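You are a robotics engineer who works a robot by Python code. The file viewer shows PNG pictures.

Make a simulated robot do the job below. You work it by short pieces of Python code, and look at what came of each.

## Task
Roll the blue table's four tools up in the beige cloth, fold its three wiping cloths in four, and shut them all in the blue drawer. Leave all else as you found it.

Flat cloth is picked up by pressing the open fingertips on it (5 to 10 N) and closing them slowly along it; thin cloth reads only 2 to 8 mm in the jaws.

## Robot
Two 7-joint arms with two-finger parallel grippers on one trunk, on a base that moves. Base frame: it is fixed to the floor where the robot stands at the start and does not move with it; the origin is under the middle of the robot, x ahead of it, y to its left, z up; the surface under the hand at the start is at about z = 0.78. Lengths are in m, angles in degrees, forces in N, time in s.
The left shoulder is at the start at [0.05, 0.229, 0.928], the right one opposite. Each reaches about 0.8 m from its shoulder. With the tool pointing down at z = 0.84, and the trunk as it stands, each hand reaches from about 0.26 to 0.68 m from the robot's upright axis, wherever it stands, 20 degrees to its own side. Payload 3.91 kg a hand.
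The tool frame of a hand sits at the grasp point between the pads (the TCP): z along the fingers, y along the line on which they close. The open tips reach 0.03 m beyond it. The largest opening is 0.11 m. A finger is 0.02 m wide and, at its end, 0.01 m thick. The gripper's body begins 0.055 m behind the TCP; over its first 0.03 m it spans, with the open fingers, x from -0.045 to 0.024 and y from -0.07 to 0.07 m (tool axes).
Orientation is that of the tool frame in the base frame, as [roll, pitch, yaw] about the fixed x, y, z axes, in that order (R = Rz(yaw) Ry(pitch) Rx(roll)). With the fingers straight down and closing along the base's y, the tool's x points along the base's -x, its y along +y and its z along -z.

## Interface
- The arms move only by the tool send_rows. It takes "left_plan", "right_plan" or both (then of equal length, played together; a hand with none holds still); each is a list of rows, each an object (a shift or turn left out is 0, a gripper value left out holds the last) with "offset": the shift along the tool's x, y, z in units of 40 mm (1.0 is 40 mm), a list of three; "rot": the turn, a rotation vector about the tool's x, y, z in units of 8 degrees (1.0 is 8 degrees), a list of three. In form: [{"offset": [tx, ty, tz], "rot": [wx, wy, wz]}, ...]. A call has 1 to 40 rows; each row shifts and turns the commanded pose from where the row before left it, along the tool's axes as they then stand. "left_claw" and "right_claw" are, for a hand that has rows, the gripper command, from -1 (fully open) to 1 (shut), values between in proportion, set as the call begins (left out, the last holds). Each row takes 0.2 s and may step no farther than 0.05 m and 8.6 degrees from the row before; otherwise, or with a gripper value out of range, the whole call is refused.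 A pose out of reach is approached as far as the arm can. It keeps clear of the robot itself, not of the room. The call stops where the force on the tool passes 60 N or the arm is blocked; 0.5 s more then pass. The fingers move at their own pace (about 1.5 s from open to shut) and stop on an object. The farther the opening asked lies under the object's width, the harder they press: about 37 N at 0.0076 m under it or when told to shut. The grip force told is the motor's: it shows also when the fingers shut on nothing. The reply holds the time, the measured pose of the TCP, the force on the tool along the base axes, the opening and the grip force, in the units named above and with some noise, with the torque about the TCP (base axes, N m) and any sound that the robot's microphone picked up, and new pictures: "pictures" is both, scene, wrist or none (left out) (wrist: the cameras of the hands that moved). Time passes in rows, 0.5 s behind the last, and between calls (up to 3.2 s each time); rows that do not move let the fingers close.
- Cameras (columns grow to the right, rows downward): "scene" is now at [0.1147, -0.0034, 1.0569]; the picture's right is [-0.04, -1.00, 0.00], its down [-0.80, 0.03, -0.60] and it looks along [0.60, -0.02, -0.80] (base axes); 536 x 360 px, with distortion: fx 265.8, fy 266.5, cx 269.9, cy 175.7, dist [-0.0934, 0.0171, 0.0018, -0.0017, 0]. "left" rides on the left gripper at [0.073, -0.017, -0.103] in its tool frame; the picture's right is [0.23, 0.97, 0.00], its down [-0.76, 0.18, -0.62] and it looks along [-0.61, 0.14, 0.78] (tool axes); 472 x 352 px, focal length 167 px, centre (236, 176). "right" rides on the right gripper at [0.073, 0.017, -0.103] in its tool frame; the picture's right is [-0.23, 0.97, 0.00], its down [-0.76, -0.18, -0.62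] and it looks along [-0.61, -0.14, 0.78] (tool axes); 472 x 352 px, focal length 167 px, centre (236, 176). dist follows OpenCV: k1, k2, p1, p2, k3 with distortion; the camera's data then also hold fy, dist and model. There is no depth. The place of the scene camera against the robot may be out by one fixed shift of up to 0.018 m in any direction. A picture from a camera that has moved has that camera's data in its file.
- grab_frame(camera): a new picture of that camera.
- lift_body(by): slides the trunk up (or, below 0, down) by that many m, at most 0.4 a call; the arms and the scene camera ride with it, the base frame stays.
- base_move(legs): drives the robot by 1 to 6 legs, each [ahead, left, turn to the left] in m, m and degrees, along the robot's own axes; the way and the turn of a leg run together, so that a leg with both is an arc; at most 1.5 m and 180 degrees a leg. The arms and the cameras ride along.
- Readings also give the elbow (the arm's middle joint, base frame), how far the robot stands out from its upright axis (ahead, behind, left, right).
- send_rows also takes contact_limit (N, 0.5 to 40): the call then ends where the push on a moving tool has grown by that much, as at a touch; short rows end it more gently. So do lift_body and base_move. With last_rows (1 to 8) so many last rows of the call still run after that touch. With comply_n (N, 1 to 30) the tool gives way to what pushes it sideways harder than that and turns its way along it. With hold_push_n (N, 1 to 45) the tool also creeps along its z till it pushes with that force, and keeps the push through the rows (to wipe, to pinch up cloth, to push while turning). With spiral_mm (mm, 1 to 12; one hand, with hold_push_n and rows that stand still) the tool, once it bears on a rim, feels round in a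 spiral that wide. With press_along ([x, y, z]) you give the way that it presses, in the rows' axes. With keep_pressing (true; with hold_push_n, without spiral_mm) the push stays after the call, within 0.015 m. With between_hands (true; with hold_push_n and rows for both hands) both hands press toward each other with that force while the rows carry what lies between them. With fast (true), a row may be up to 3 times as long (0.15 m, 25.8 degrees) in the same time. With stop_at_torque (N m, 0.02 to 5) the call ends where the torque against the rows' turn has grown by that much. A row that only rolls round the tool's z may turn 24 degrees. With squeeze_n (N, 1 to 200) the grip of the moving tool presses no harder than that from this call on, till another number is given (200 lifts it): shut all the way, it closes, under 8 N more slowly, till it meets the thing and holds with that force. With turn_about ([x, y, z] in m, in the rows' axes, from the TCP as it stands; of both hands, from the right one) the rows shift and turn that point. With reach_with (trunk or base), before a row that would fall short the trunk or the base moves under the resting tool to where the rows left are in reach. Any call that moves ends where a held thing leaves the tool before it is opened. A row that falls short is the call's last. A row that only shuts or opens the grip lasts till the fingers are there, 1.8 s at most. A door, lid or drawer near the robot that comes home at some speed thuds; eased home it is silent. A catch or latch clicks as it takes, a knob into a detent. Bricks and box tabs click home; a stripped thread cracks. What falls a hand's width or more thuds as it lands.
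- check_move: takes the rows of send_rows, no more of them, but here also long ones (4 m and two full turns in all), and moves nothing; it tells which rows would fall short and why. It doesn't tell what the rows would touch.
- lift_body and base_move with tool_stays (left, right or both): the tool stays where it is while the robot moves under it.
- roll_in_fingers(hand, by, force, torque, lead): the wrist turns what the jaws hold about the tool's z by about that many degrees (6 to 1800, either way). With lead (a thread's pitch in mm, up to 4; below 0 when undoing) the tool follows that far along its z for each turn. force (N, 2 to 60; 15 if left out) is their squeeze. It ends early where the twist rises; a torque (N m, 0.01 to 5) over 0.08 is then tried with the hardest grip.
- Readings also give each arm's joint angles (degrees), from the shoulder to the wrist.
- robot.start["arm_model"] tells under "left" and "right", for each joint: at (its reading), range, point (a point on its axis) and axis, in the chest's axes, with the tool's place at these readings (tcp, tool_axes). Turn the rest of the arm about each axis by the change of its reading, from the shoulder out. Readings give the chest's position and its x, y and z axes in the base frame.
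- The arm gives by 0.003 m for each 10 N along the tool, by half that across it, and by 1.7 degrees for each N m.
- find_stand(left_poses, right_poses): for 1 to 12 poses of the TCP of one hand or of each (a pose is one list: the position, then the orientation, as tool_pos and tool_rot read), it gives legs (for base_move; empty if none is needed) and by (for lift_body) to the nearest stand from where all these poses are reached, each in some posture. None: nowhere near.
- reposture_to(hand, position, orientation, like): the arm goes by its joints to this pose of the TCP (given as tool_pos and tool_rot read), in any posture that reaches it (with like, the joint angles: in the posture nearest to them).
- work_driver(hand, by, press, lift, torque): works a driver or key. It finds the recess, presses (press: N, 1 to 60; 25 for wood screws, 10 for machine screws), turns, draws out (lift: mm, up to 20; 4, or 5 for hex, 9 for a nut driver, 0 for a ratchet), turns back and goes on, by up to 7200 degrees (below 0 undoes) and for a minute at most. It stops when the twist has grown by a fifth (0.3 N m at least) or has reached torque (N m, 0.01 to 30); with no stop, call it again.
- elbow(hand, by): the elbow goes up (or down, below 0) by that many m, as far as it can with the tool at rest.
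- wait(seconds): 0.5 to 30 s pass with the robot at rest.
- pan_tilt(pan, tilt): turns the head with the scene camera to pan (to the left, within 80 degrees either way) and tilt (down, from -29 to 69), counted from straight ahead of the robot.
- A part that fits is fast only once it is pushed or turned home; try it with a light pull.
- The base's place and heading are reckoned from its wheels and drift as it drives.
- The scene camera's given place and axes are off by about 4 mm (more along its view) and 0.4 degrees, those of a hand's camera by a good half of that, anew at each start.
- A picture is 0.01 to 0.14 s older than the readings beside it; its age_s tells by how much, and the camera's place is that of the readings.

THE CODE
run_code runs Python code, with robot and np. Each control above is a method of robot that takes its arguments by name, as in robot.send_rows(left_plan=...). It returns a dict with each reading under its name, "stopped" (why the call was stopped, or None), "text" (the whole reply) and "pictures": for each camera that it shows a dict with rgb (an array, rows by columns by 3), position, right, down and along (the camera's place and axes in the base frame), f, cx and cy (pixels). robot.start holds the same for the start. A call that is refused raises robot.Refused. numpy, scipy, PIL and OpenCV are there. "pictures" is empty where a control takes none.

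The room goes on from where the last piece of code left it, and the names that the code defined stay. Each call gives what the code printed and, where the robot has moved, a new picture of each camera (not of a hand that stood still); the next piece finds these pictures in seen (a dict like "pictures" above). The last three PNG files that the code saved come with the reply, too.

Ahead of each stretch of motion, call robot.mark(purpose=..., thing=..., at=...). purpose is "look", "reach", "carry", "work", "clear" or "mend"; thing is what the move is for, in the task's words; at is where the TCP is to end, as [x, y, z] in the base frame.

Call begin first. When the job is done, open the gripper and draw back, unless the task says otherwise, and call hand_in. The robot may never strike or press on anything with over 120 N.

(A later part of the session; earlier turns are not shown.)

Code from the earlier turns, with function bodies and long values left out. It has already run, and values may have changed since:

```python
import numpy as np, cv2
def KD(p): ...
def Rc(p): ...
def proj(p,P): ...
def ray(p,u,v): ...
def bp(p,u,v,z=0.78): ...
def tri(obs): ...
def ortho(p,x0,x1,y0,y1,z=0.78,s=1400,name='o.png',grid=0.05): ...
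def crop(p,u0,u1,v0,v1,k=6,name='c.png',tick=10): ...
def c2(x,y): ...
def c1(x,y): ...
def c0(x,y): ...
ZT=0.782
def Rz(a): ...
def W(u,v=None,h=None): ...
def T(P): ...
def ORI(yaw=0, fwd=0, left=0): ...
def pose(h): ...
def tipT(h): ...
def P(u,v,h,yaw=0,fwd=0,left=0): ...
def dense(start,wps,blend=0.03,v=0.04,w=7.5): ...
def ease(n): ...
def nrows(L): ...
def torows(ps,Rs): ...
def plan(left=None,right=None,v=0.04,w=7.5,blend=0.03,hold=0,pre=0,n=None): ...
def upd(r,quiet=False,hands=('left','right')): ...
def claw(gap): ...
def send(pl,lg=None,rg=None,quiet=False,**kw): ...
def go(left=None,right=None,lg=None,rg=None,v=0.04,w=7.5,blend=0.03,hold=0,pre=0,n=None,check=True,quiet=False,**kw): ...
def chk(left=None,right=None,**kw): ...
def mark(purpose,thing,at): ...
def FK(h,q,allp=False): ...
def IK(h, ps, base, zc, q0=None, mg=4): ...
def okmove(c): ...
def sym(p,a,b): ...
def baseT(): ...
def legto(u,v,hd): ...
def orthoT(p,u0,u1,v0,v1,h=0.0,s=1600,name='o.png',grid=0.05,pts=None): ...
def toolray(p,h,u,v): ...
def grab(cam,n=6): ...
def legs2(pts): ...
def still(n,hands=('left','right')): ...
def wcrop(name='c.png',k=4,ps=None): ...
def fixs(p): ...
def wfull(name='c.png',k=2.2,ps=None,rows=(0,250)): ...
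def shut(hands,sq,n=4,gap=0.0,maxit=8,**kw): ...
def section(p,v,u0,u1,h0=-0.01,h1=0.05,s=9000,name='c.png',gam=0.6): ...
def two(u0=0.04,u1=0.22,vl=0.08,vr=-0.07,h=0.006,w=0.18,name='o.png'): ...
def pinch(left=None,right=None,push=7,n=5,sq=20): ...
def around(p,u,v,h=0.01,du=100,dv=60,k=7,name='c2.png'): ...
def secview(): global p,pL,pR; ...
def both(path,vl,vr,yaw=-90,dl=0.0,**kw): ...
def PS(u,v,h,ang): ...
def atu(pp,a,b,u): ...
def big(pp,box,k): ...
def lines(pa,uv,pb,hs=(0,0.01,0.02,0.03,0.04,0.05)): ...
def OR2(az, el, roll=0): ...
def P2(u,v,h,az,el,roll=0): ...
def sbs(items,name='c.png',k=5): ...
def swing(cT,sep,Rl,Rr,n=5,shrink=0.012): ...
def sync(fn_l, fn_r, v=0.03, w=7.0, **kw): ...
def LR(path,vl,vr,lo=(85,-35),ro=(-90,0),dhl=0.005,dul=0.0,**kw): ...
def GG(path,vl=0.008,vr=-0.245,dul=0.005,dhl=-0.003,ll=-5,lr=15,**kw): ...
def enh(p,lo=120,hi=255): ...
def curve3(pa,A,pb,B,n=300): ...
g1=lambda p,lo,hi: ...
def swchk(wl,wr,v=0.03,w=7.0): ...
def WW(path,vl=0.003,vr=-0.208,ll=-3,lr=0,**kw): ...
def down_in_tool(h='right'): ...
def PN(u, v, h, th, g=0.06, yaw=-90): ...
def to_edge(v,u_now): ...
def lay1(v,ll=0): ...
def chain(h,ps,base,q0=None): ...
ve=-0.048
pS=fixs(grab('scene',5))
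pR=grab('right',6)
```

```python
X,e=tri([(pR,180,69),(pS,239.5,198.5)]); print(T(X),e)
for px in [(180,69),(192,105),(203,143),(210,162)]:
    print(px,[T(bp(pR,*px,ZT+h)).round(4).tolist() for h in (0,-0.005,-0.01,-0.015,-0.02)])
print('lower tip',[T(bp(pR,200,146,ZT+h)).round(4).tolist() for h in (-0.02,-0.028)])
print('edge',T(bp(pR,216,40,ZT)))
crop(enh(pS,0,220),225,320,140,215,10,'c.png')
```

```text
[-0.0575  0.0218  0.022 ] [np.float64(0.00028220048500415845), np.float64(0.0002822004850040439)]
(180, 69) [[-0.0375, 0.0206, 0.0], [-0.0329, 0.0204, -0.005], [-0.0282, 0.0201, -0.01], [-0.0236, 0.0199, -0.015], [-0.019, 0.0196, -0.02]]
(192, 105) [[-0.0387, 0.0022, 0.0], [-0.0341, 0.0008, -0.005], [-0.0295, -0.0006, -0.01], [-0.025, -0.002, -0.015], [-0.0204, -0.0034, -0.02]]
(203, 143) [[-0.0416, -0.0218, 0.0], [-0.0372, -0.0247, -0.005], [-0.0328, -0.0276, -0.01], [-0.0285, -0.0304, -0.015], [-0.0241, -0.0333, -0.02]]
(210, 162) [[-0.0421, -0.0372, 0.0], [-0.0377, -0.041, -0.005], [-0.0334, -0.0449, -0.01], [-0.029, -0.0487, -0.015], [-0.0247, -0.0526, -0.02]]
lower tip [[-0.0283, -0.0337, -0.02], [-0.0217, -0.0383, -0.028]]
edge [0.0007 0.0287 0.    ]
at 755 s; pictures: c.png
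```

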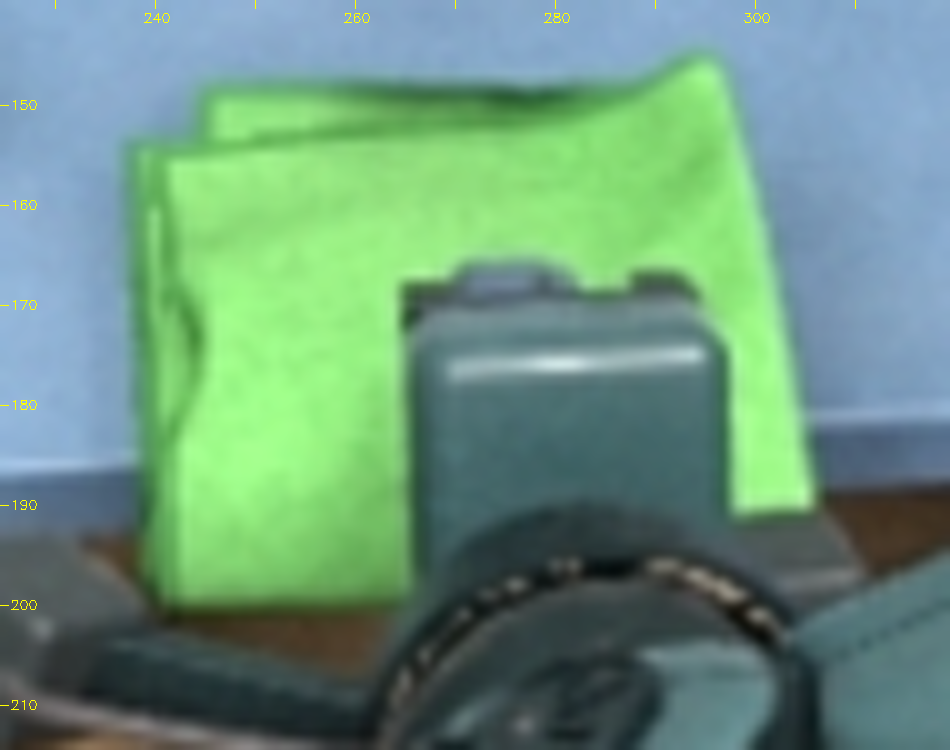

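```python
go(right=[P(-0.005,-0.048,0.005,-90,59)],rg=0.0,squeeze_n=18,n=2,quiet=True)
shut(['right'],18,n=3)
mark('carry','green wiping cloth',P(-0.112,0.128,-0.163,-90,3))
go(right=[P(-0.012,-0.044,0.045,-90,52),P(-0.04,-0.01,0.095,-90,40),P(-0.085,0.075,0.07,-90,30),P(-0.09,0.12,0.0,-90,28)],v=0.022,w=5,blend=0.025)
pS=fixs(grab('scene',5)); pR=grab('right',6); t=tipT('right'); sbs([(enh(pR,0,200),W(t[0]+0.02,t[1],t[2]-0.05),100,90),(enh(pS,0,220),W(t[0]+0.02,t[1],t[2]-0.05),80,90)],k=4)
```

```text
shut [('right', 0.0047, 18.7, array([-0.0057, -0.0473,  0.0056]), [-0.2, 0.0, 1.7])]
t 761.3 stopped: None
  right tip [-0.0902  0.1194 -0.0003] gap 0.0043 gf 18.5 F [0.1, -0.3, 0.3] q [93.9, -7.1, -100.0, 96.3, -114.2, 86.1, 15.9]
   ["right joints allow a turn about the tool's z of: [180.0, -190.0]"]
at 762 s; pictures: scene, right, c.png
```

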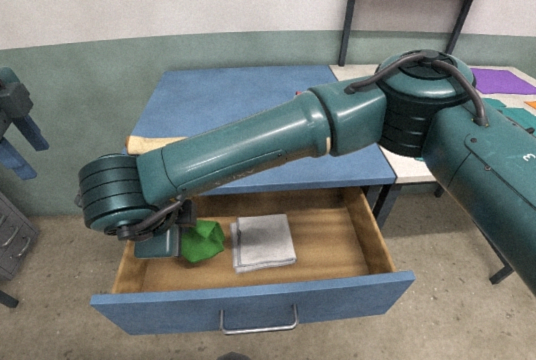

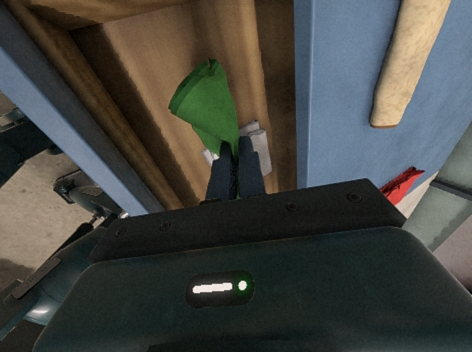

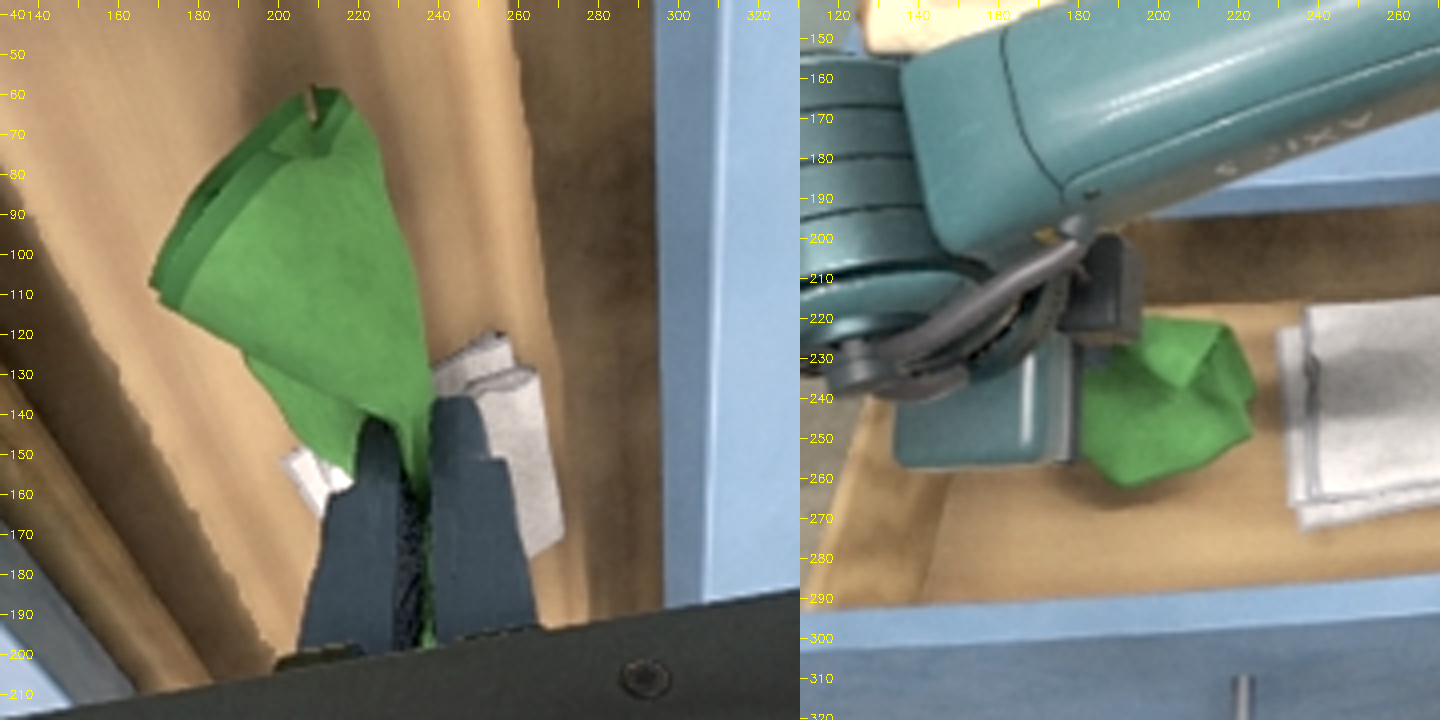

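```python
pS=fixs(grab('scene',12)); pR=grab('right',10); pL=grab('left',8)
crop(enh(pR,0,160),155,260,50,180,8,'a.png'); crop(enh(pS,0,170),170,235,210,272,15,'b.png'); crop(enh(pL,0,200),130,280,80,220,6,'c.png')
for nm,obs in [('low',[(pS,192,262),(pR,192,125)]),('low2',[(pS,192,262),(pR,200,138)]),('rc',[(pS,207,237),(pR,217,155)]),('rfar',[(pS,223,249),(pR,217,155)])]:
    X,e=tri(obs); print(nm,T(X),np.round(e,4))
for nm,b in [('far-left',(210,58)),('near-left',(167,107))]:
    print(nm,[T(bp(pR,*b,ZT+h)).round(3).tolist() for h in (0,-0.02,-0.04,-0.06,-0.08,-0.10)])
```

```text
low [-0.1059  0.1238 -0.1008] [0.0012 0.0012]
low2 [-0.1113  0.1155 -0.0792] [0.0075 0.0075]
rc [-0.0921  0.0906 -0.0497] [0.0065 0.0065]
rfar [-0.0846  0.0656 -0.0999] [0.0021 0.0021]
far-left [[-0.092, 0.189, 0.0], [-0.085, 0.189, -0.02], [-0.078, 0.188, -0.04], [-0.071, 0.188, -0.06], [-0.063, 0.187, -0.08], [-0.056, 0.186, -0.1]]
near-left [[-0.13, 0.171, 0.0], [-0.129, 0.167, -0.02], [-0.128, 0.164, -0.04], [-0.127, 0.16, -0.06], [-0.126, 0.157, -0.08], [-0.124, 0.153, -0.1]]
at 762 s; pictures: a.png, b.png, c.png
```

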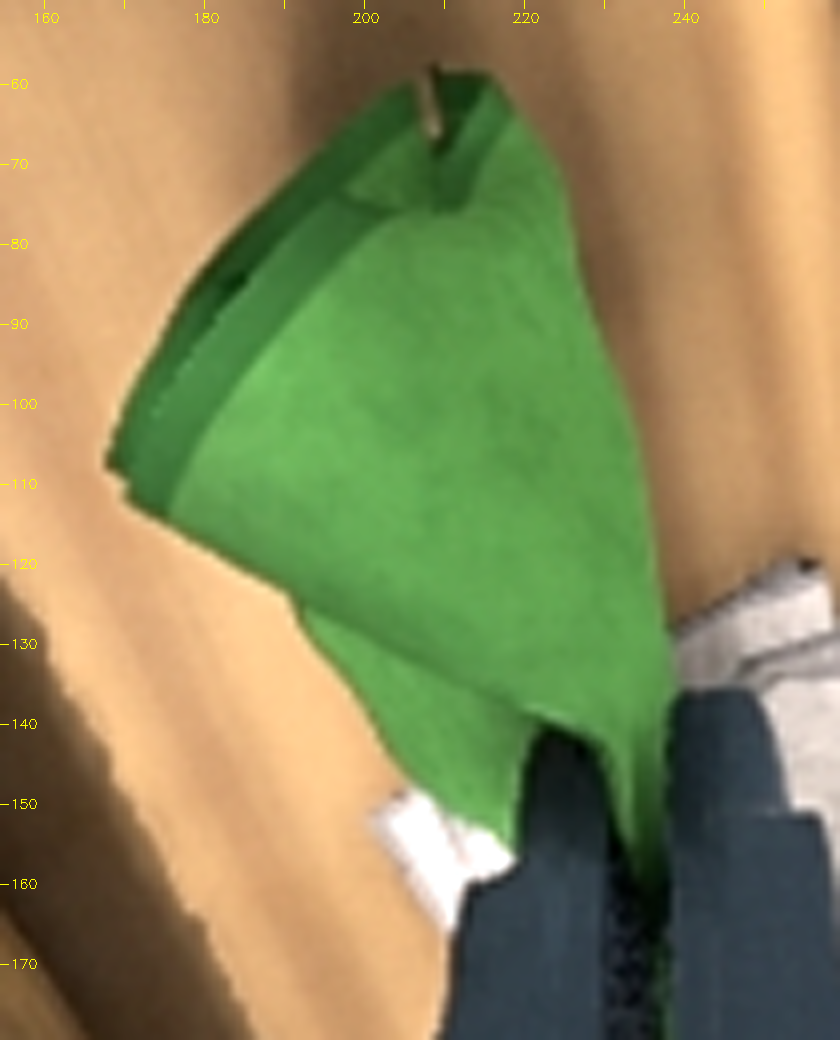

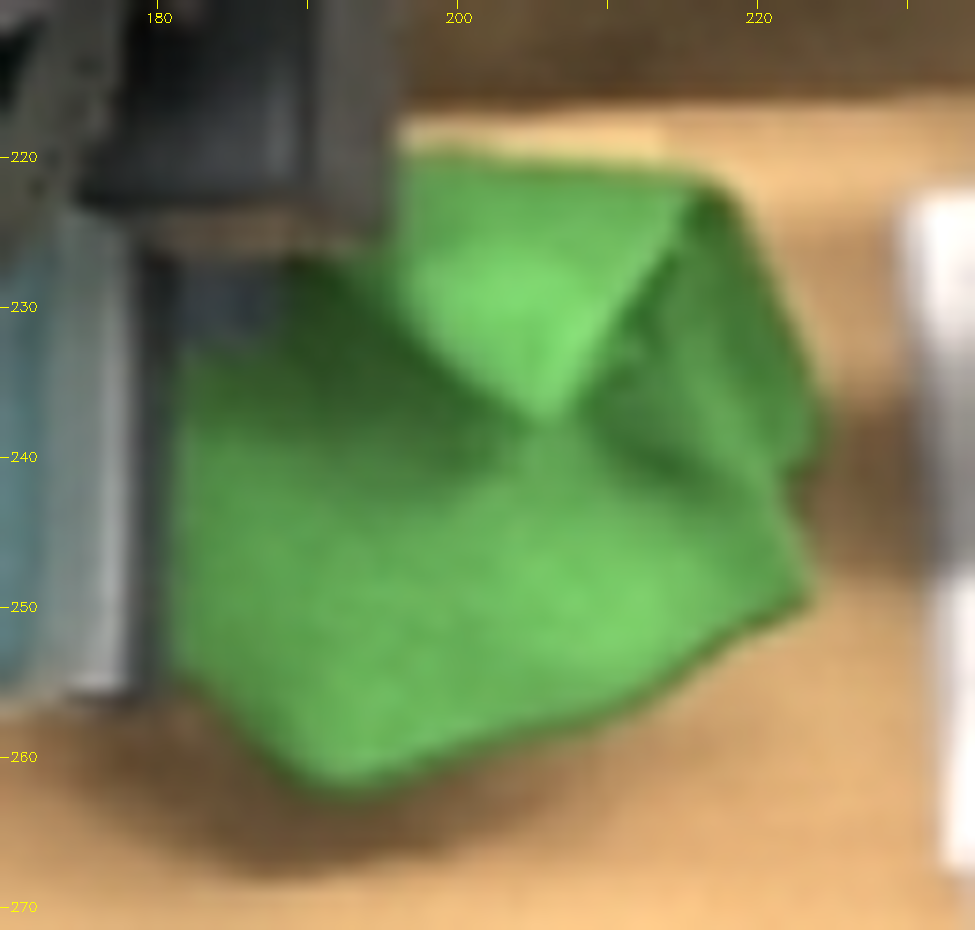

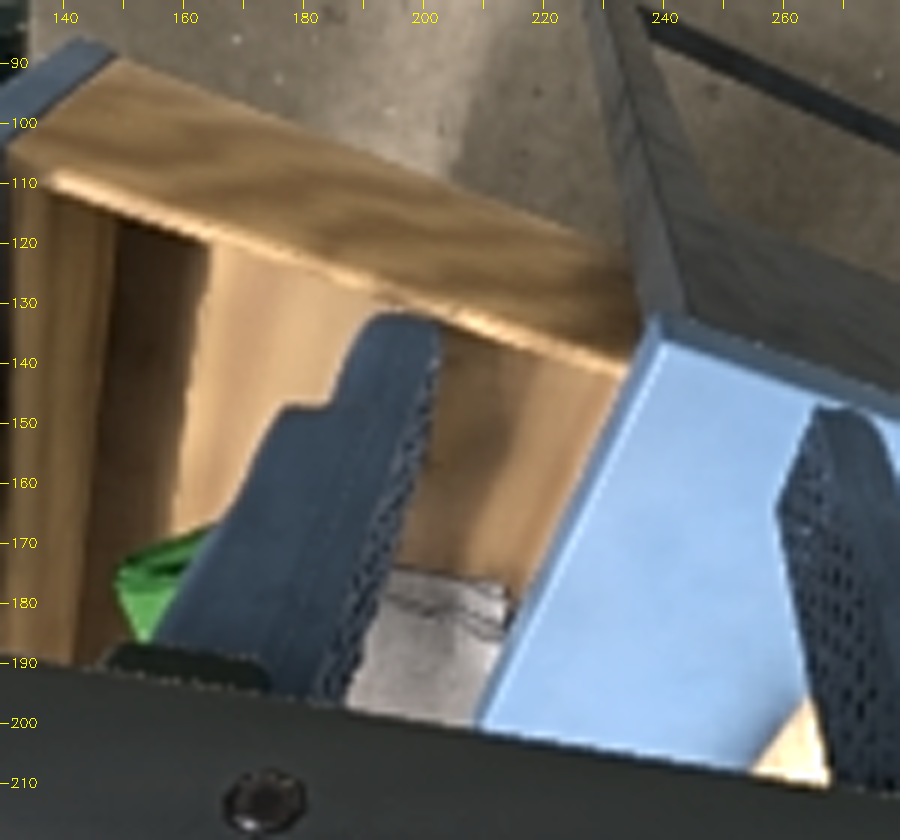

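```python
v=0.128
path=[(-0.07,-0.033,42),(-0.03,-0.043,52),(0.002,-0.058,54),(-0.002,-0.08,47),(-0.03,-0.098,36),(-0.055,-0.108,24),(-0.078,-0.119,13)]
go(right=[P(u,v,h,-90,f,3) for u,h,f in path],v=0.016,w=5,blend=0.008)
pS=fixs(grab('scene',8)); pR=grab('right',8); t=tipT('right'); sbs([(enh(pR,0,170),W(t[0]+0.02,t[1]+0.01,t[2]-0.03),90,100),(enh(pS,0,200),W(t[0]+0.02,t[1],t[2]-0.04),60,100)],k=5)
```

```text
t 766.0 stopped: None
  right tip [-0.0781  0.1279 -0.1187] gap 0.0043 gf 18.0 F [-0.5, -0.3, 0.4] q [81.4, -7.6, -106.3, 79.8, -109.9, 70.9, 3.6]
   ["right joints allow a turn about the tool's z of: [200.0, -170.0]"]
at 766 s; pictures: scene, right, c.png
```

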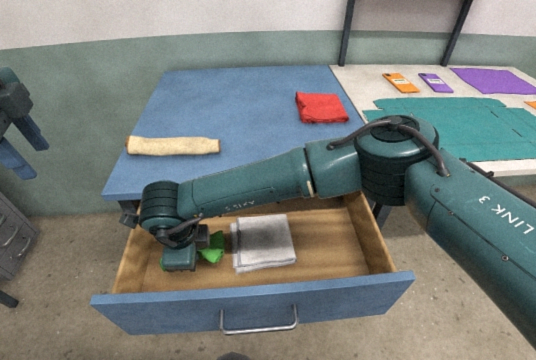

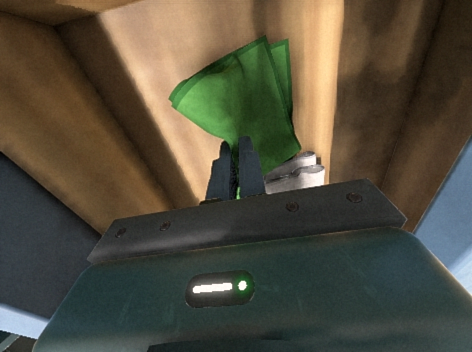

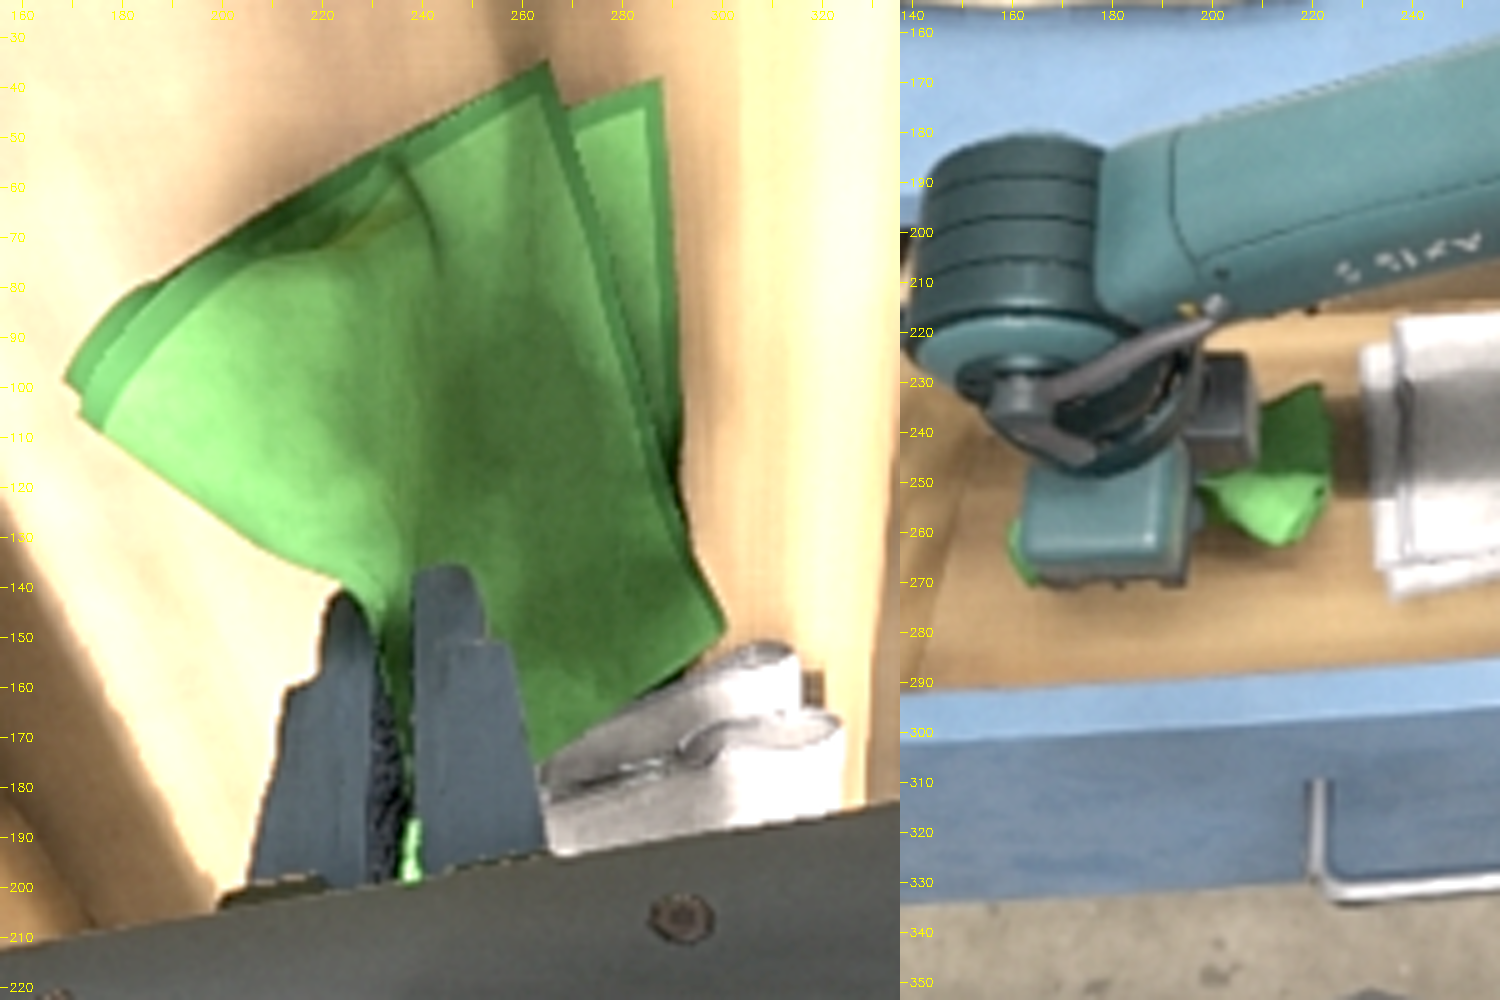

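```python
go(right=[P(-0.093,0.120,-0.132,-90,8,3),P(-0.101,0.122,-0.146,-90,5,3),P(-0.107,0.133,-0.156,-90,4,3),P(-0.112,0.129,-0.163,-90,3,3)],v=0.01,w=5,blend=0.004,contact_limit=5)
pS=fixs(grab('scene',8)); pR=grab('right',8); t=tipT('right'); sbs([(enh(pR,0,170),W(t[0]+0.02,t[1]+0.01,t[2]-0.01),90,100),(enh(pS,0,200),W(t[0]+0.02,t[1],t[2]-0.01),60,100)],k=5)
```

```text
t 768.7 stopped: None
  right tip [-0.1126  0.1299 -0.1617] gap 0.0047 gf 18.9 F [0.0, 0.2, 4.2] q [75.1, -8.5, -106.2, 74.7, -104.1, 69.7, -2.2]
   ["right joints allow a turn about the tool's z of: [180.0, -170.0]"]
at 769 s; pictures: scene, right, c.png
```

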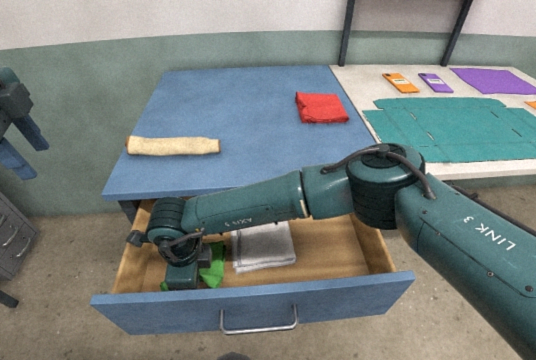

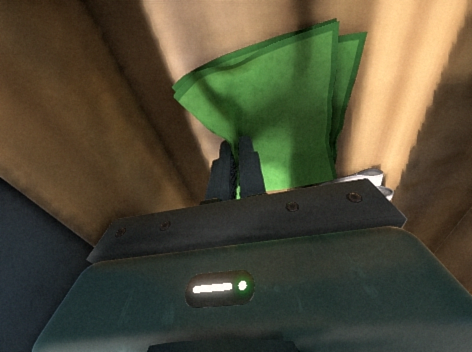

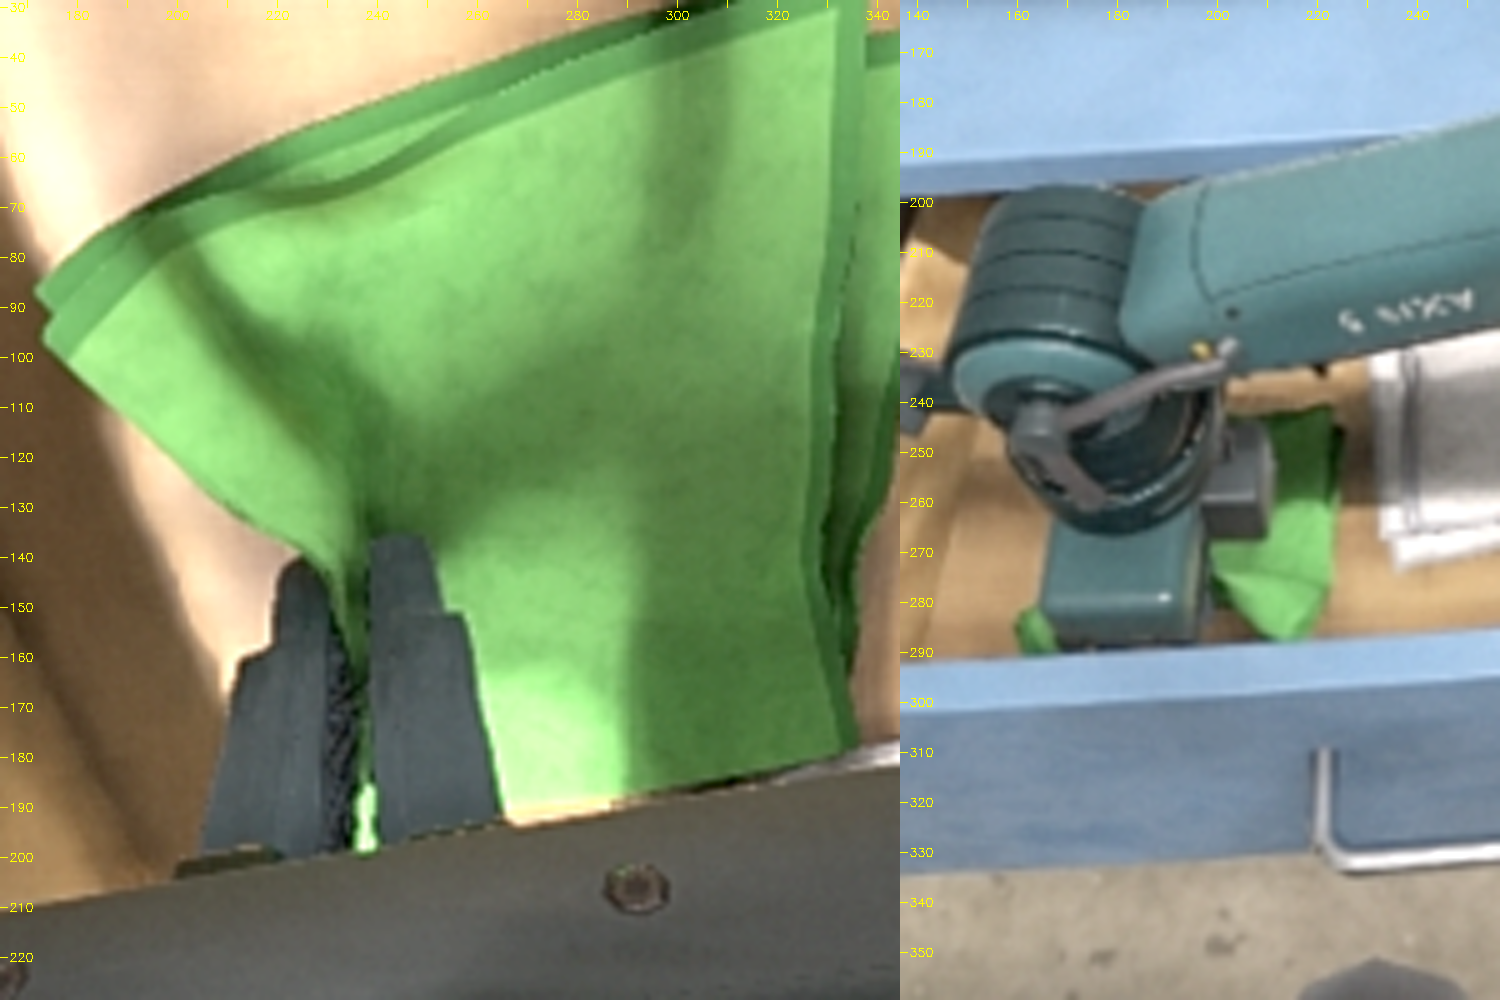

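```python
tgt=P(-0.114,0.127,-0.13,-90,0,3)
mark('clear','green wiping cloth',tgt)
go(right=[P(-0.117,0.128,-0.157,-90,-2,3),tgt],rg=0.044,pre=2,v=0.009,w=2.5,squeeze_n=200)
pR=grab('right',8); pS=fixs(grab('scene',6))
orthoT(enh(pR,0,200),-0.2,0.1,-0.05,0.27,h=-0.170,s=2800,grid=0.02,name='a.png');
```

```text
t 771.2 stopped: None
  right tip [-0.1136  0.1262 -0.1314] gap 0.0439 gf 0.1 F [-0.5, -0.5, -0.1] q [77.7, -7.4, -102.9, 75.8, -99.0, 73.8, -4.4]
   ["right joints allow a turn about the tool's z of: [180.0, -160.0]"]
at 771 s; pictures: scene, right, a.png
```

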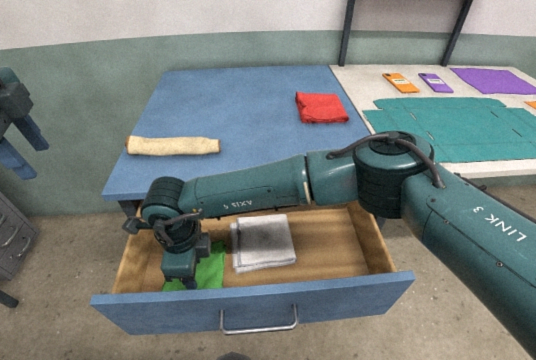

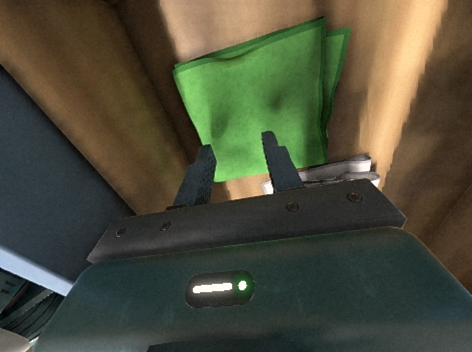

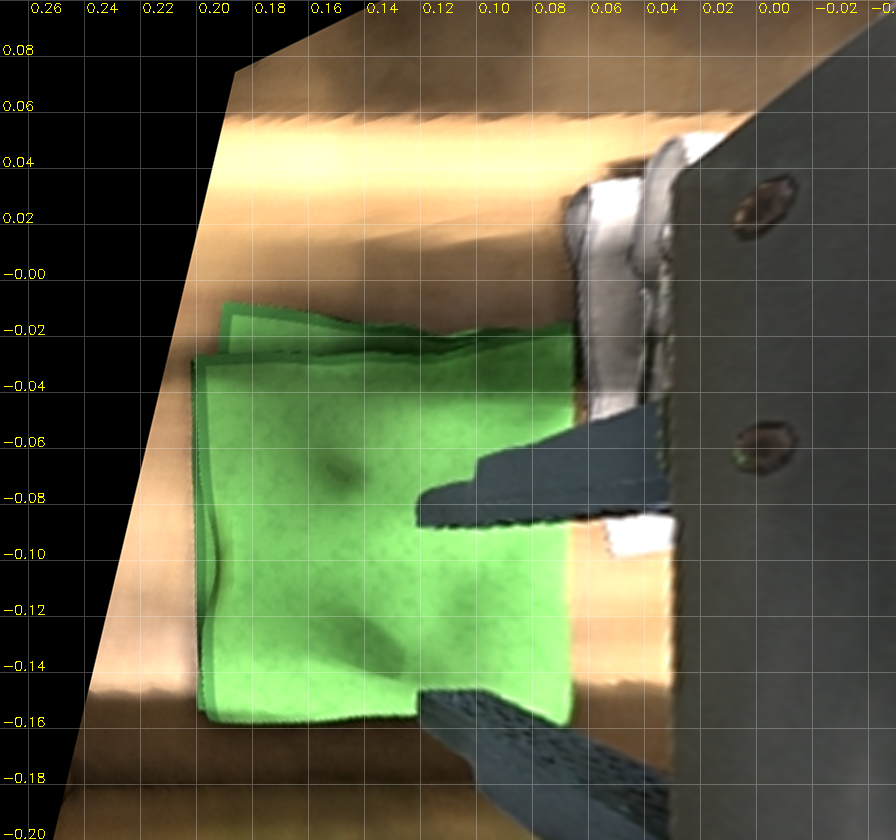

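```python
def PNl(u,v,h,th,g,ll):
    r_=g/2+0.008; return P(u+r_*np.cos(np.radians(th)),v,h+r_*np.sin(np.radians(th)),-90,th,ll)
p0=PNl(-0.083,0.125,-0.167,14,0.012,3); p1=PNl(-0.036,0.132,-0.167,27,0.012,3); p2=PNl(0.011,0.133,-0.167,38,0.012,3)
mark('reach','green wiping cloth',p0)
go(right=[PNl(-0.088,0.125,-0.146,12,0.012,3),p0],rg=0.012,v=0.013,w=4,blend=0.012,contact_limit=8)
mark('carry','green wiping cloth',p2)
dn=[float(x) for x in P(0,0,0,-90,20,3)[1].inv().apply([0,0,-1.0])]
go(right=[p1,p2],pre=3,v=0.009,w=3,hold_push_n=2.5,press_along=dn)
pR=grab('right'); pS=fixs(grab('scene'))
orthoT(enh(pR,0,200),-0.2,0.1,-0.05,0.27,h=-0.170,s=2800,grid=0.02,name='a.png');
orthoT(pS,0.1,0.45,-0.33,0.0,h=0.005,s=2600,grid=0.02,name='b.png');
```

```text
t 773.9 stopped: None
  right tip [-0.0693  0.1251 -0.1635] gap 0.0119 gf 0.0 F [-0.8, -0.4, 0.4] q [76.8, -8.7, -109.8, 74.4, -113.5, 66.6, 2.3]
   ["right joints allow a turn about the tool's z of: [200.0, -170.0]"]
t 777.0 stopped: None
  right tip [ 0.0214  0.1332 -0.161 ] gap 0.0119 gf 0.0 F [-0.5, 0.0, 0.4] q [76.3, -14.0, -118.2, 65.2, -135.9, 61.3, 14.4]
   ["right joints allow a turn about the tool's z of: [180.0, -190.0]"]
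at 777 s; pictures: scene, right, a.png, b.png
```

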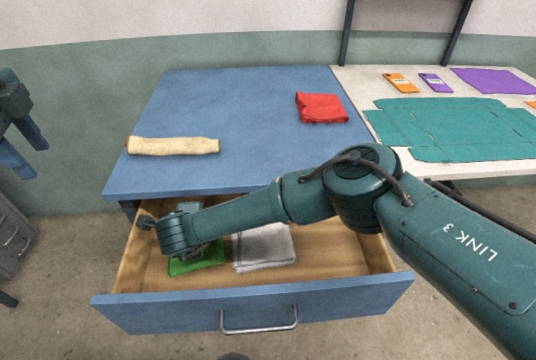

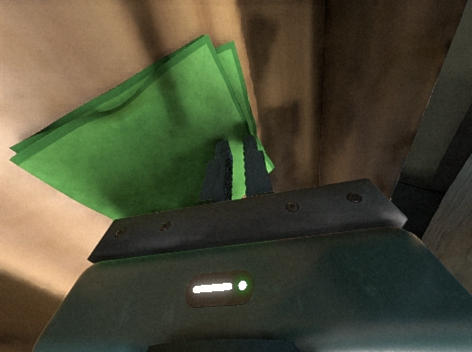

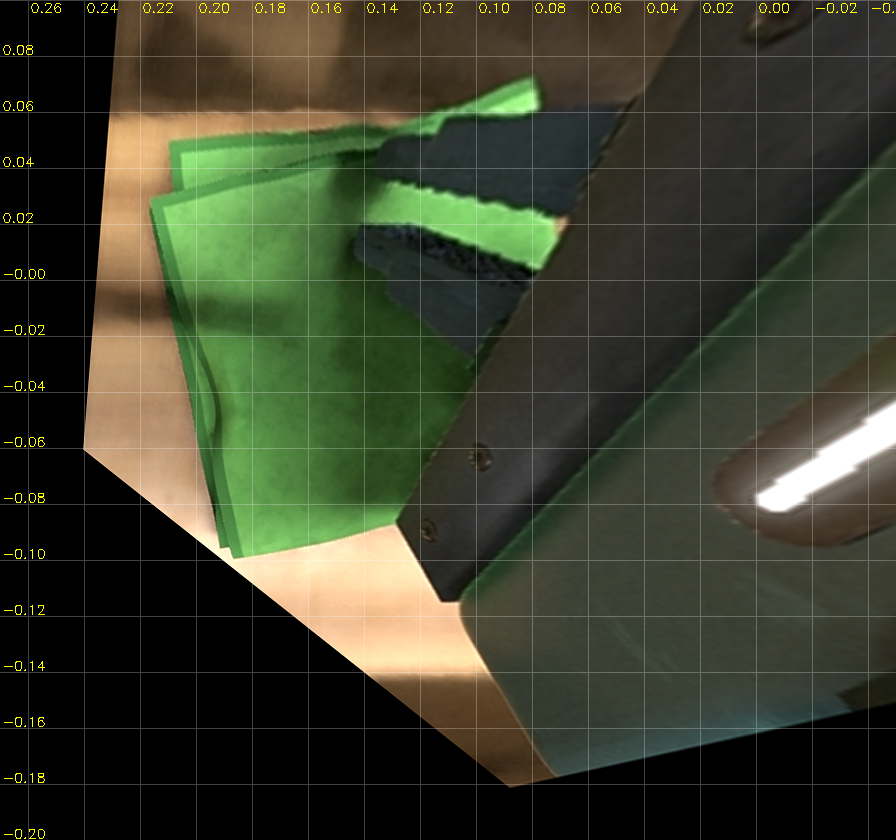

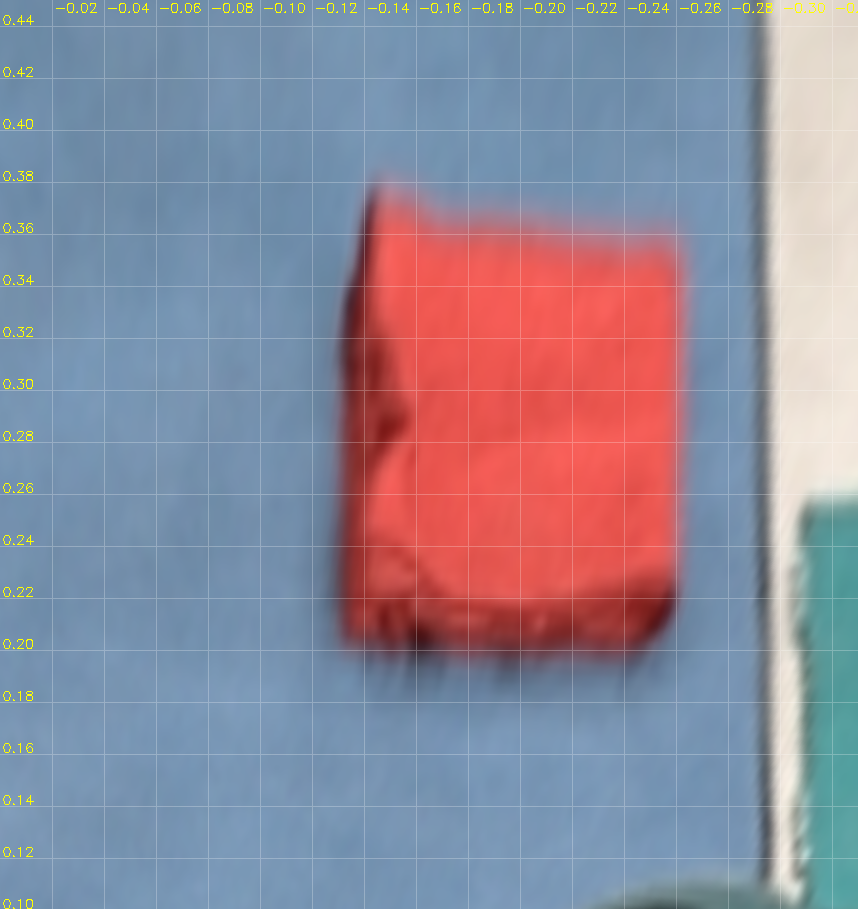

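```python
out=[P(0.017,0.132,-0.148,-90,38,3),P(-0.035,0.125,-0.085,-90,36,3),P(-0.075,0.11,-0.01,-90,33,2)]
mark('clear','green wiping cloth',out[-1])
go(right=out,v=0.025,blend=0.01,quiet=True)
mark('reach','red wiping cloth',P(0.268,-0.187,0.016,0,33))
go(right=[P(-0.05,0.05,0.07,-80,30),P(0.12,-0.10,0.10,-35,30),P(0.255,-0.187,0.05,0,33)],rg=0.036,v=0.04,w=8,blend=0.03)
pS=fixs(grab('scene',6)); pR=grab('right',6)
orthoT(enh(pR,0,230),0.16,0.40,-0.31,-0.08,h=0.012,s=3600,grid=0.02,name='a.png');
orthoT(pS,-0.2,0.2,-0.3,0.3,h=-0.172,s=1600,name='b.png');
```

```text
t 782.9 stopped: None
  right tip [ 0.2552 -0.1864  0.0495] gap 0.0356 gf 0.0 F [-0.3, -0.6, 0.3] q [93.3, 13.8, -99.6, 37.4, -95.5, 57.5, -152.5]
   ["right joints allow a turn about the tool's z of: [320.0, -20.0]"]
at 783 s; pictures: scene, right, a.png, b.png
```

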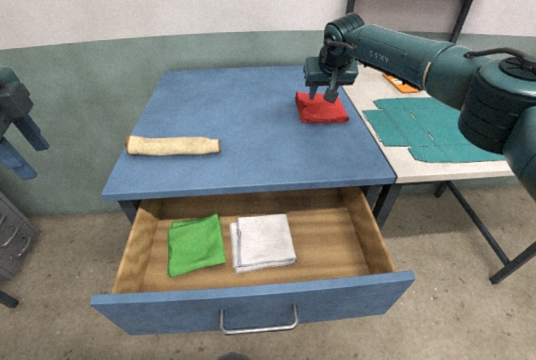

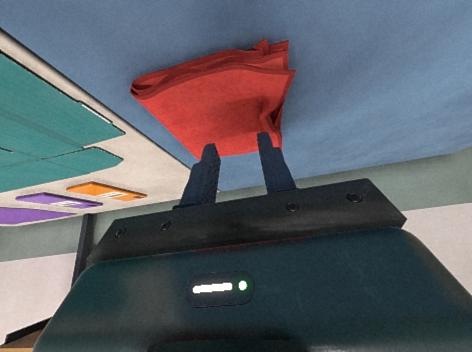

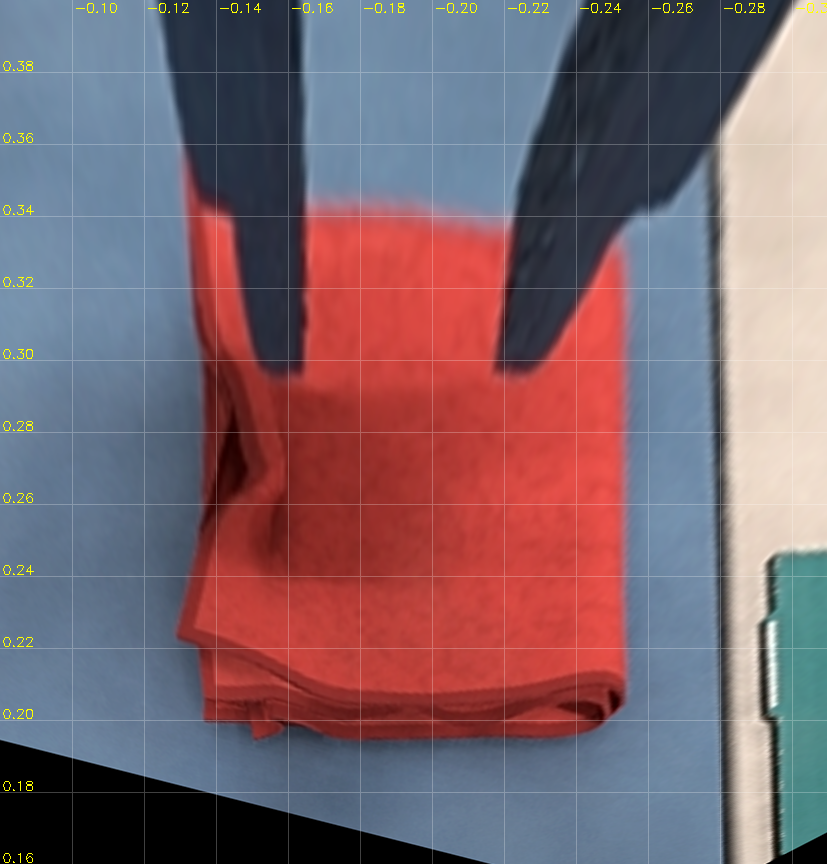

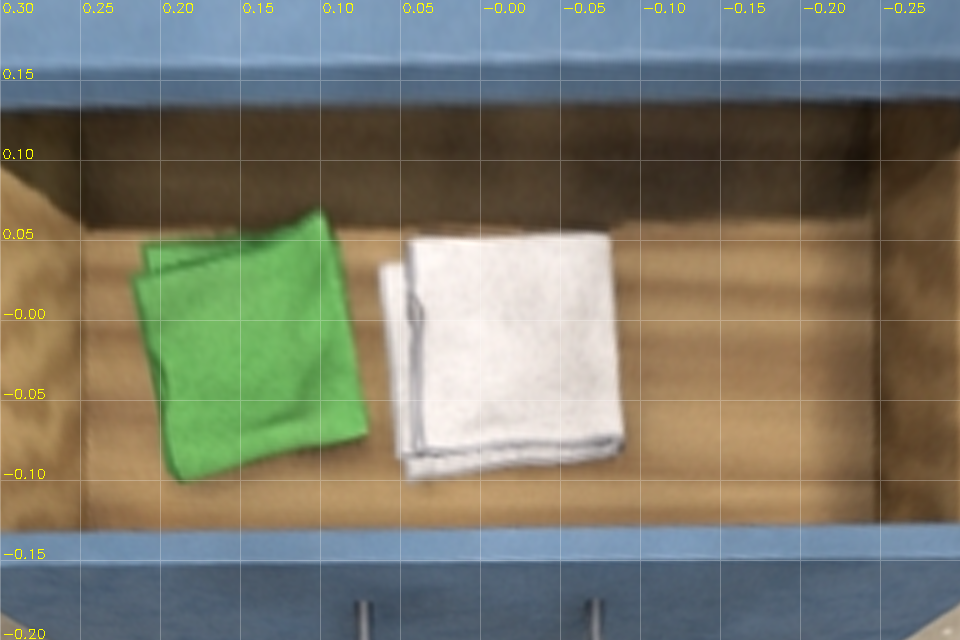

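```python
go(right=[P(0.27,-0.183,0.016,0,33)],v=0.014,quiet=True)
mark('carry','red wiping cloth',P(0.033,-0.05,0.008,-90))
dn=[float(x) for x in P(0,0,0,0,20)[1].inv().apply([0,0,-1.0])]
go(right=[P(0.22,-0.172,0.0155,0,27),P(0.16,-0.145,0.014,0,14),P(0.105,-0.105,0.0115,0,0)],pre=4,v=0.016,w=4,hold_push_n=4.5,press_along=dn)
pS=fixs(grab('scene',6)); pR=grab('right',6)
orthoT(enh(pR,0,230),0.0,0.24,-0.23,0.0,h=0.012,s=3600,grid=0.02,name='a.png');
```

```text
t 787.9 stopped: None
  right tip [ 0.1079 -0.1049  0.0054] gap 0.0356 gf 0.0 F [-0.2, -0.6, 0.5] q [92.7, 10.6, -98.2, 48.0, -83.0, 85.9, -143.0]
   ["right joints allow a turn about the tool's z of: [320.0, -20.0]"]
at 788 s; pictures: scene, right, a.png
```

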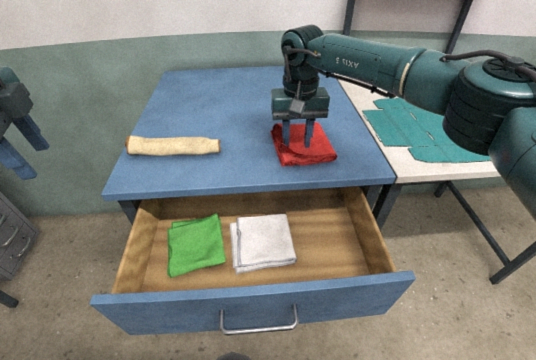

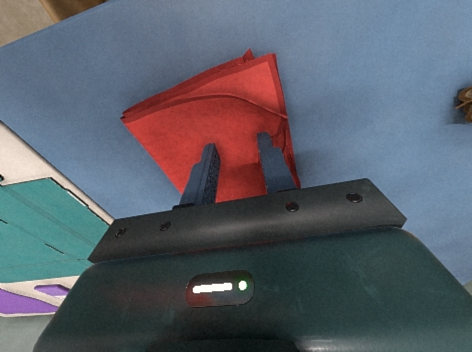

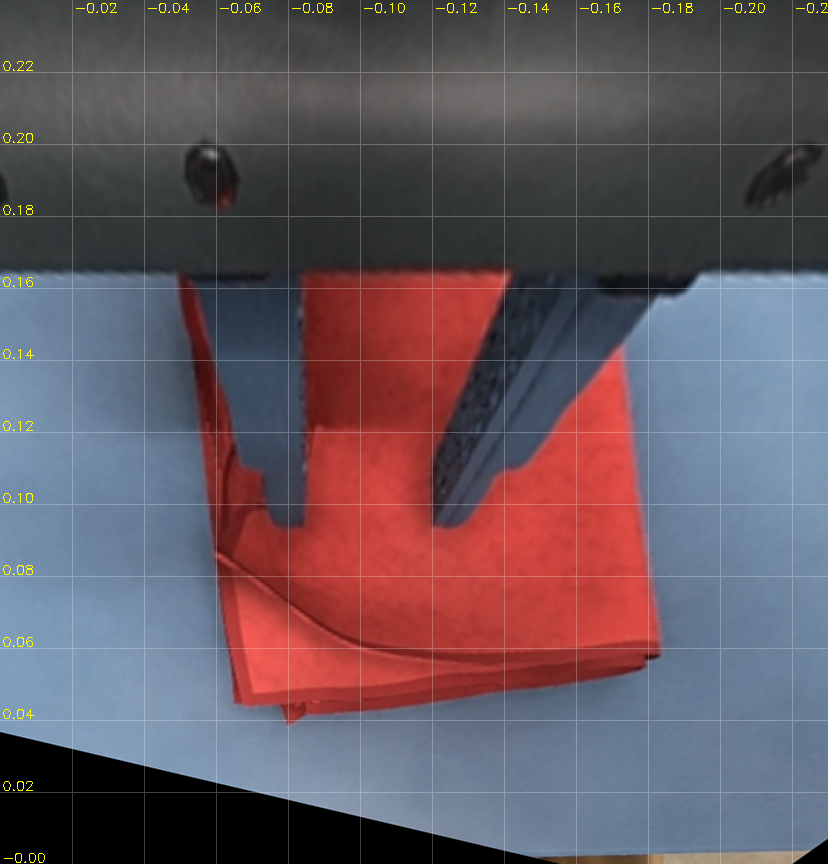

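```python
go(right=[P(0.082,-0.07,0.0054,-50),P(0.06,-0.048,0.0054,-85),P(0.033,-0.042,0.0054,-96)],pre=3,v=0.012,w=6,blend=0.01,hold_push_n=4)
pR=grab('right',6); pS=fixs(grab('scene',6)); sbs([(enh(pR,0,230),W(0.03,-0.03,0.0),100,90),(enh(pS,0,230),W(0.04,-0.05,0.01),70,90)],k=4.5)
orthoT(enh(pR,0,230),-0.08,0.14,-0.15,0.07,h=0.006,s=4200,grid=0.02,name='b.png');
```

```text
t 792.8 stopped: None
  right tip [ 0.0345 -0.0421  0.0046] gap 0.036 gf 0.1 F [0.9, -1.0, 4.0] q [95.2, 12.7, -100.0, 70.3, -82.4, 83.4, -27.4]
   ["right joints allow a turn about the tool's z of: [200.0, -140.0]"]
at 793 s; pictures: scene, right, c.png, b.png
```

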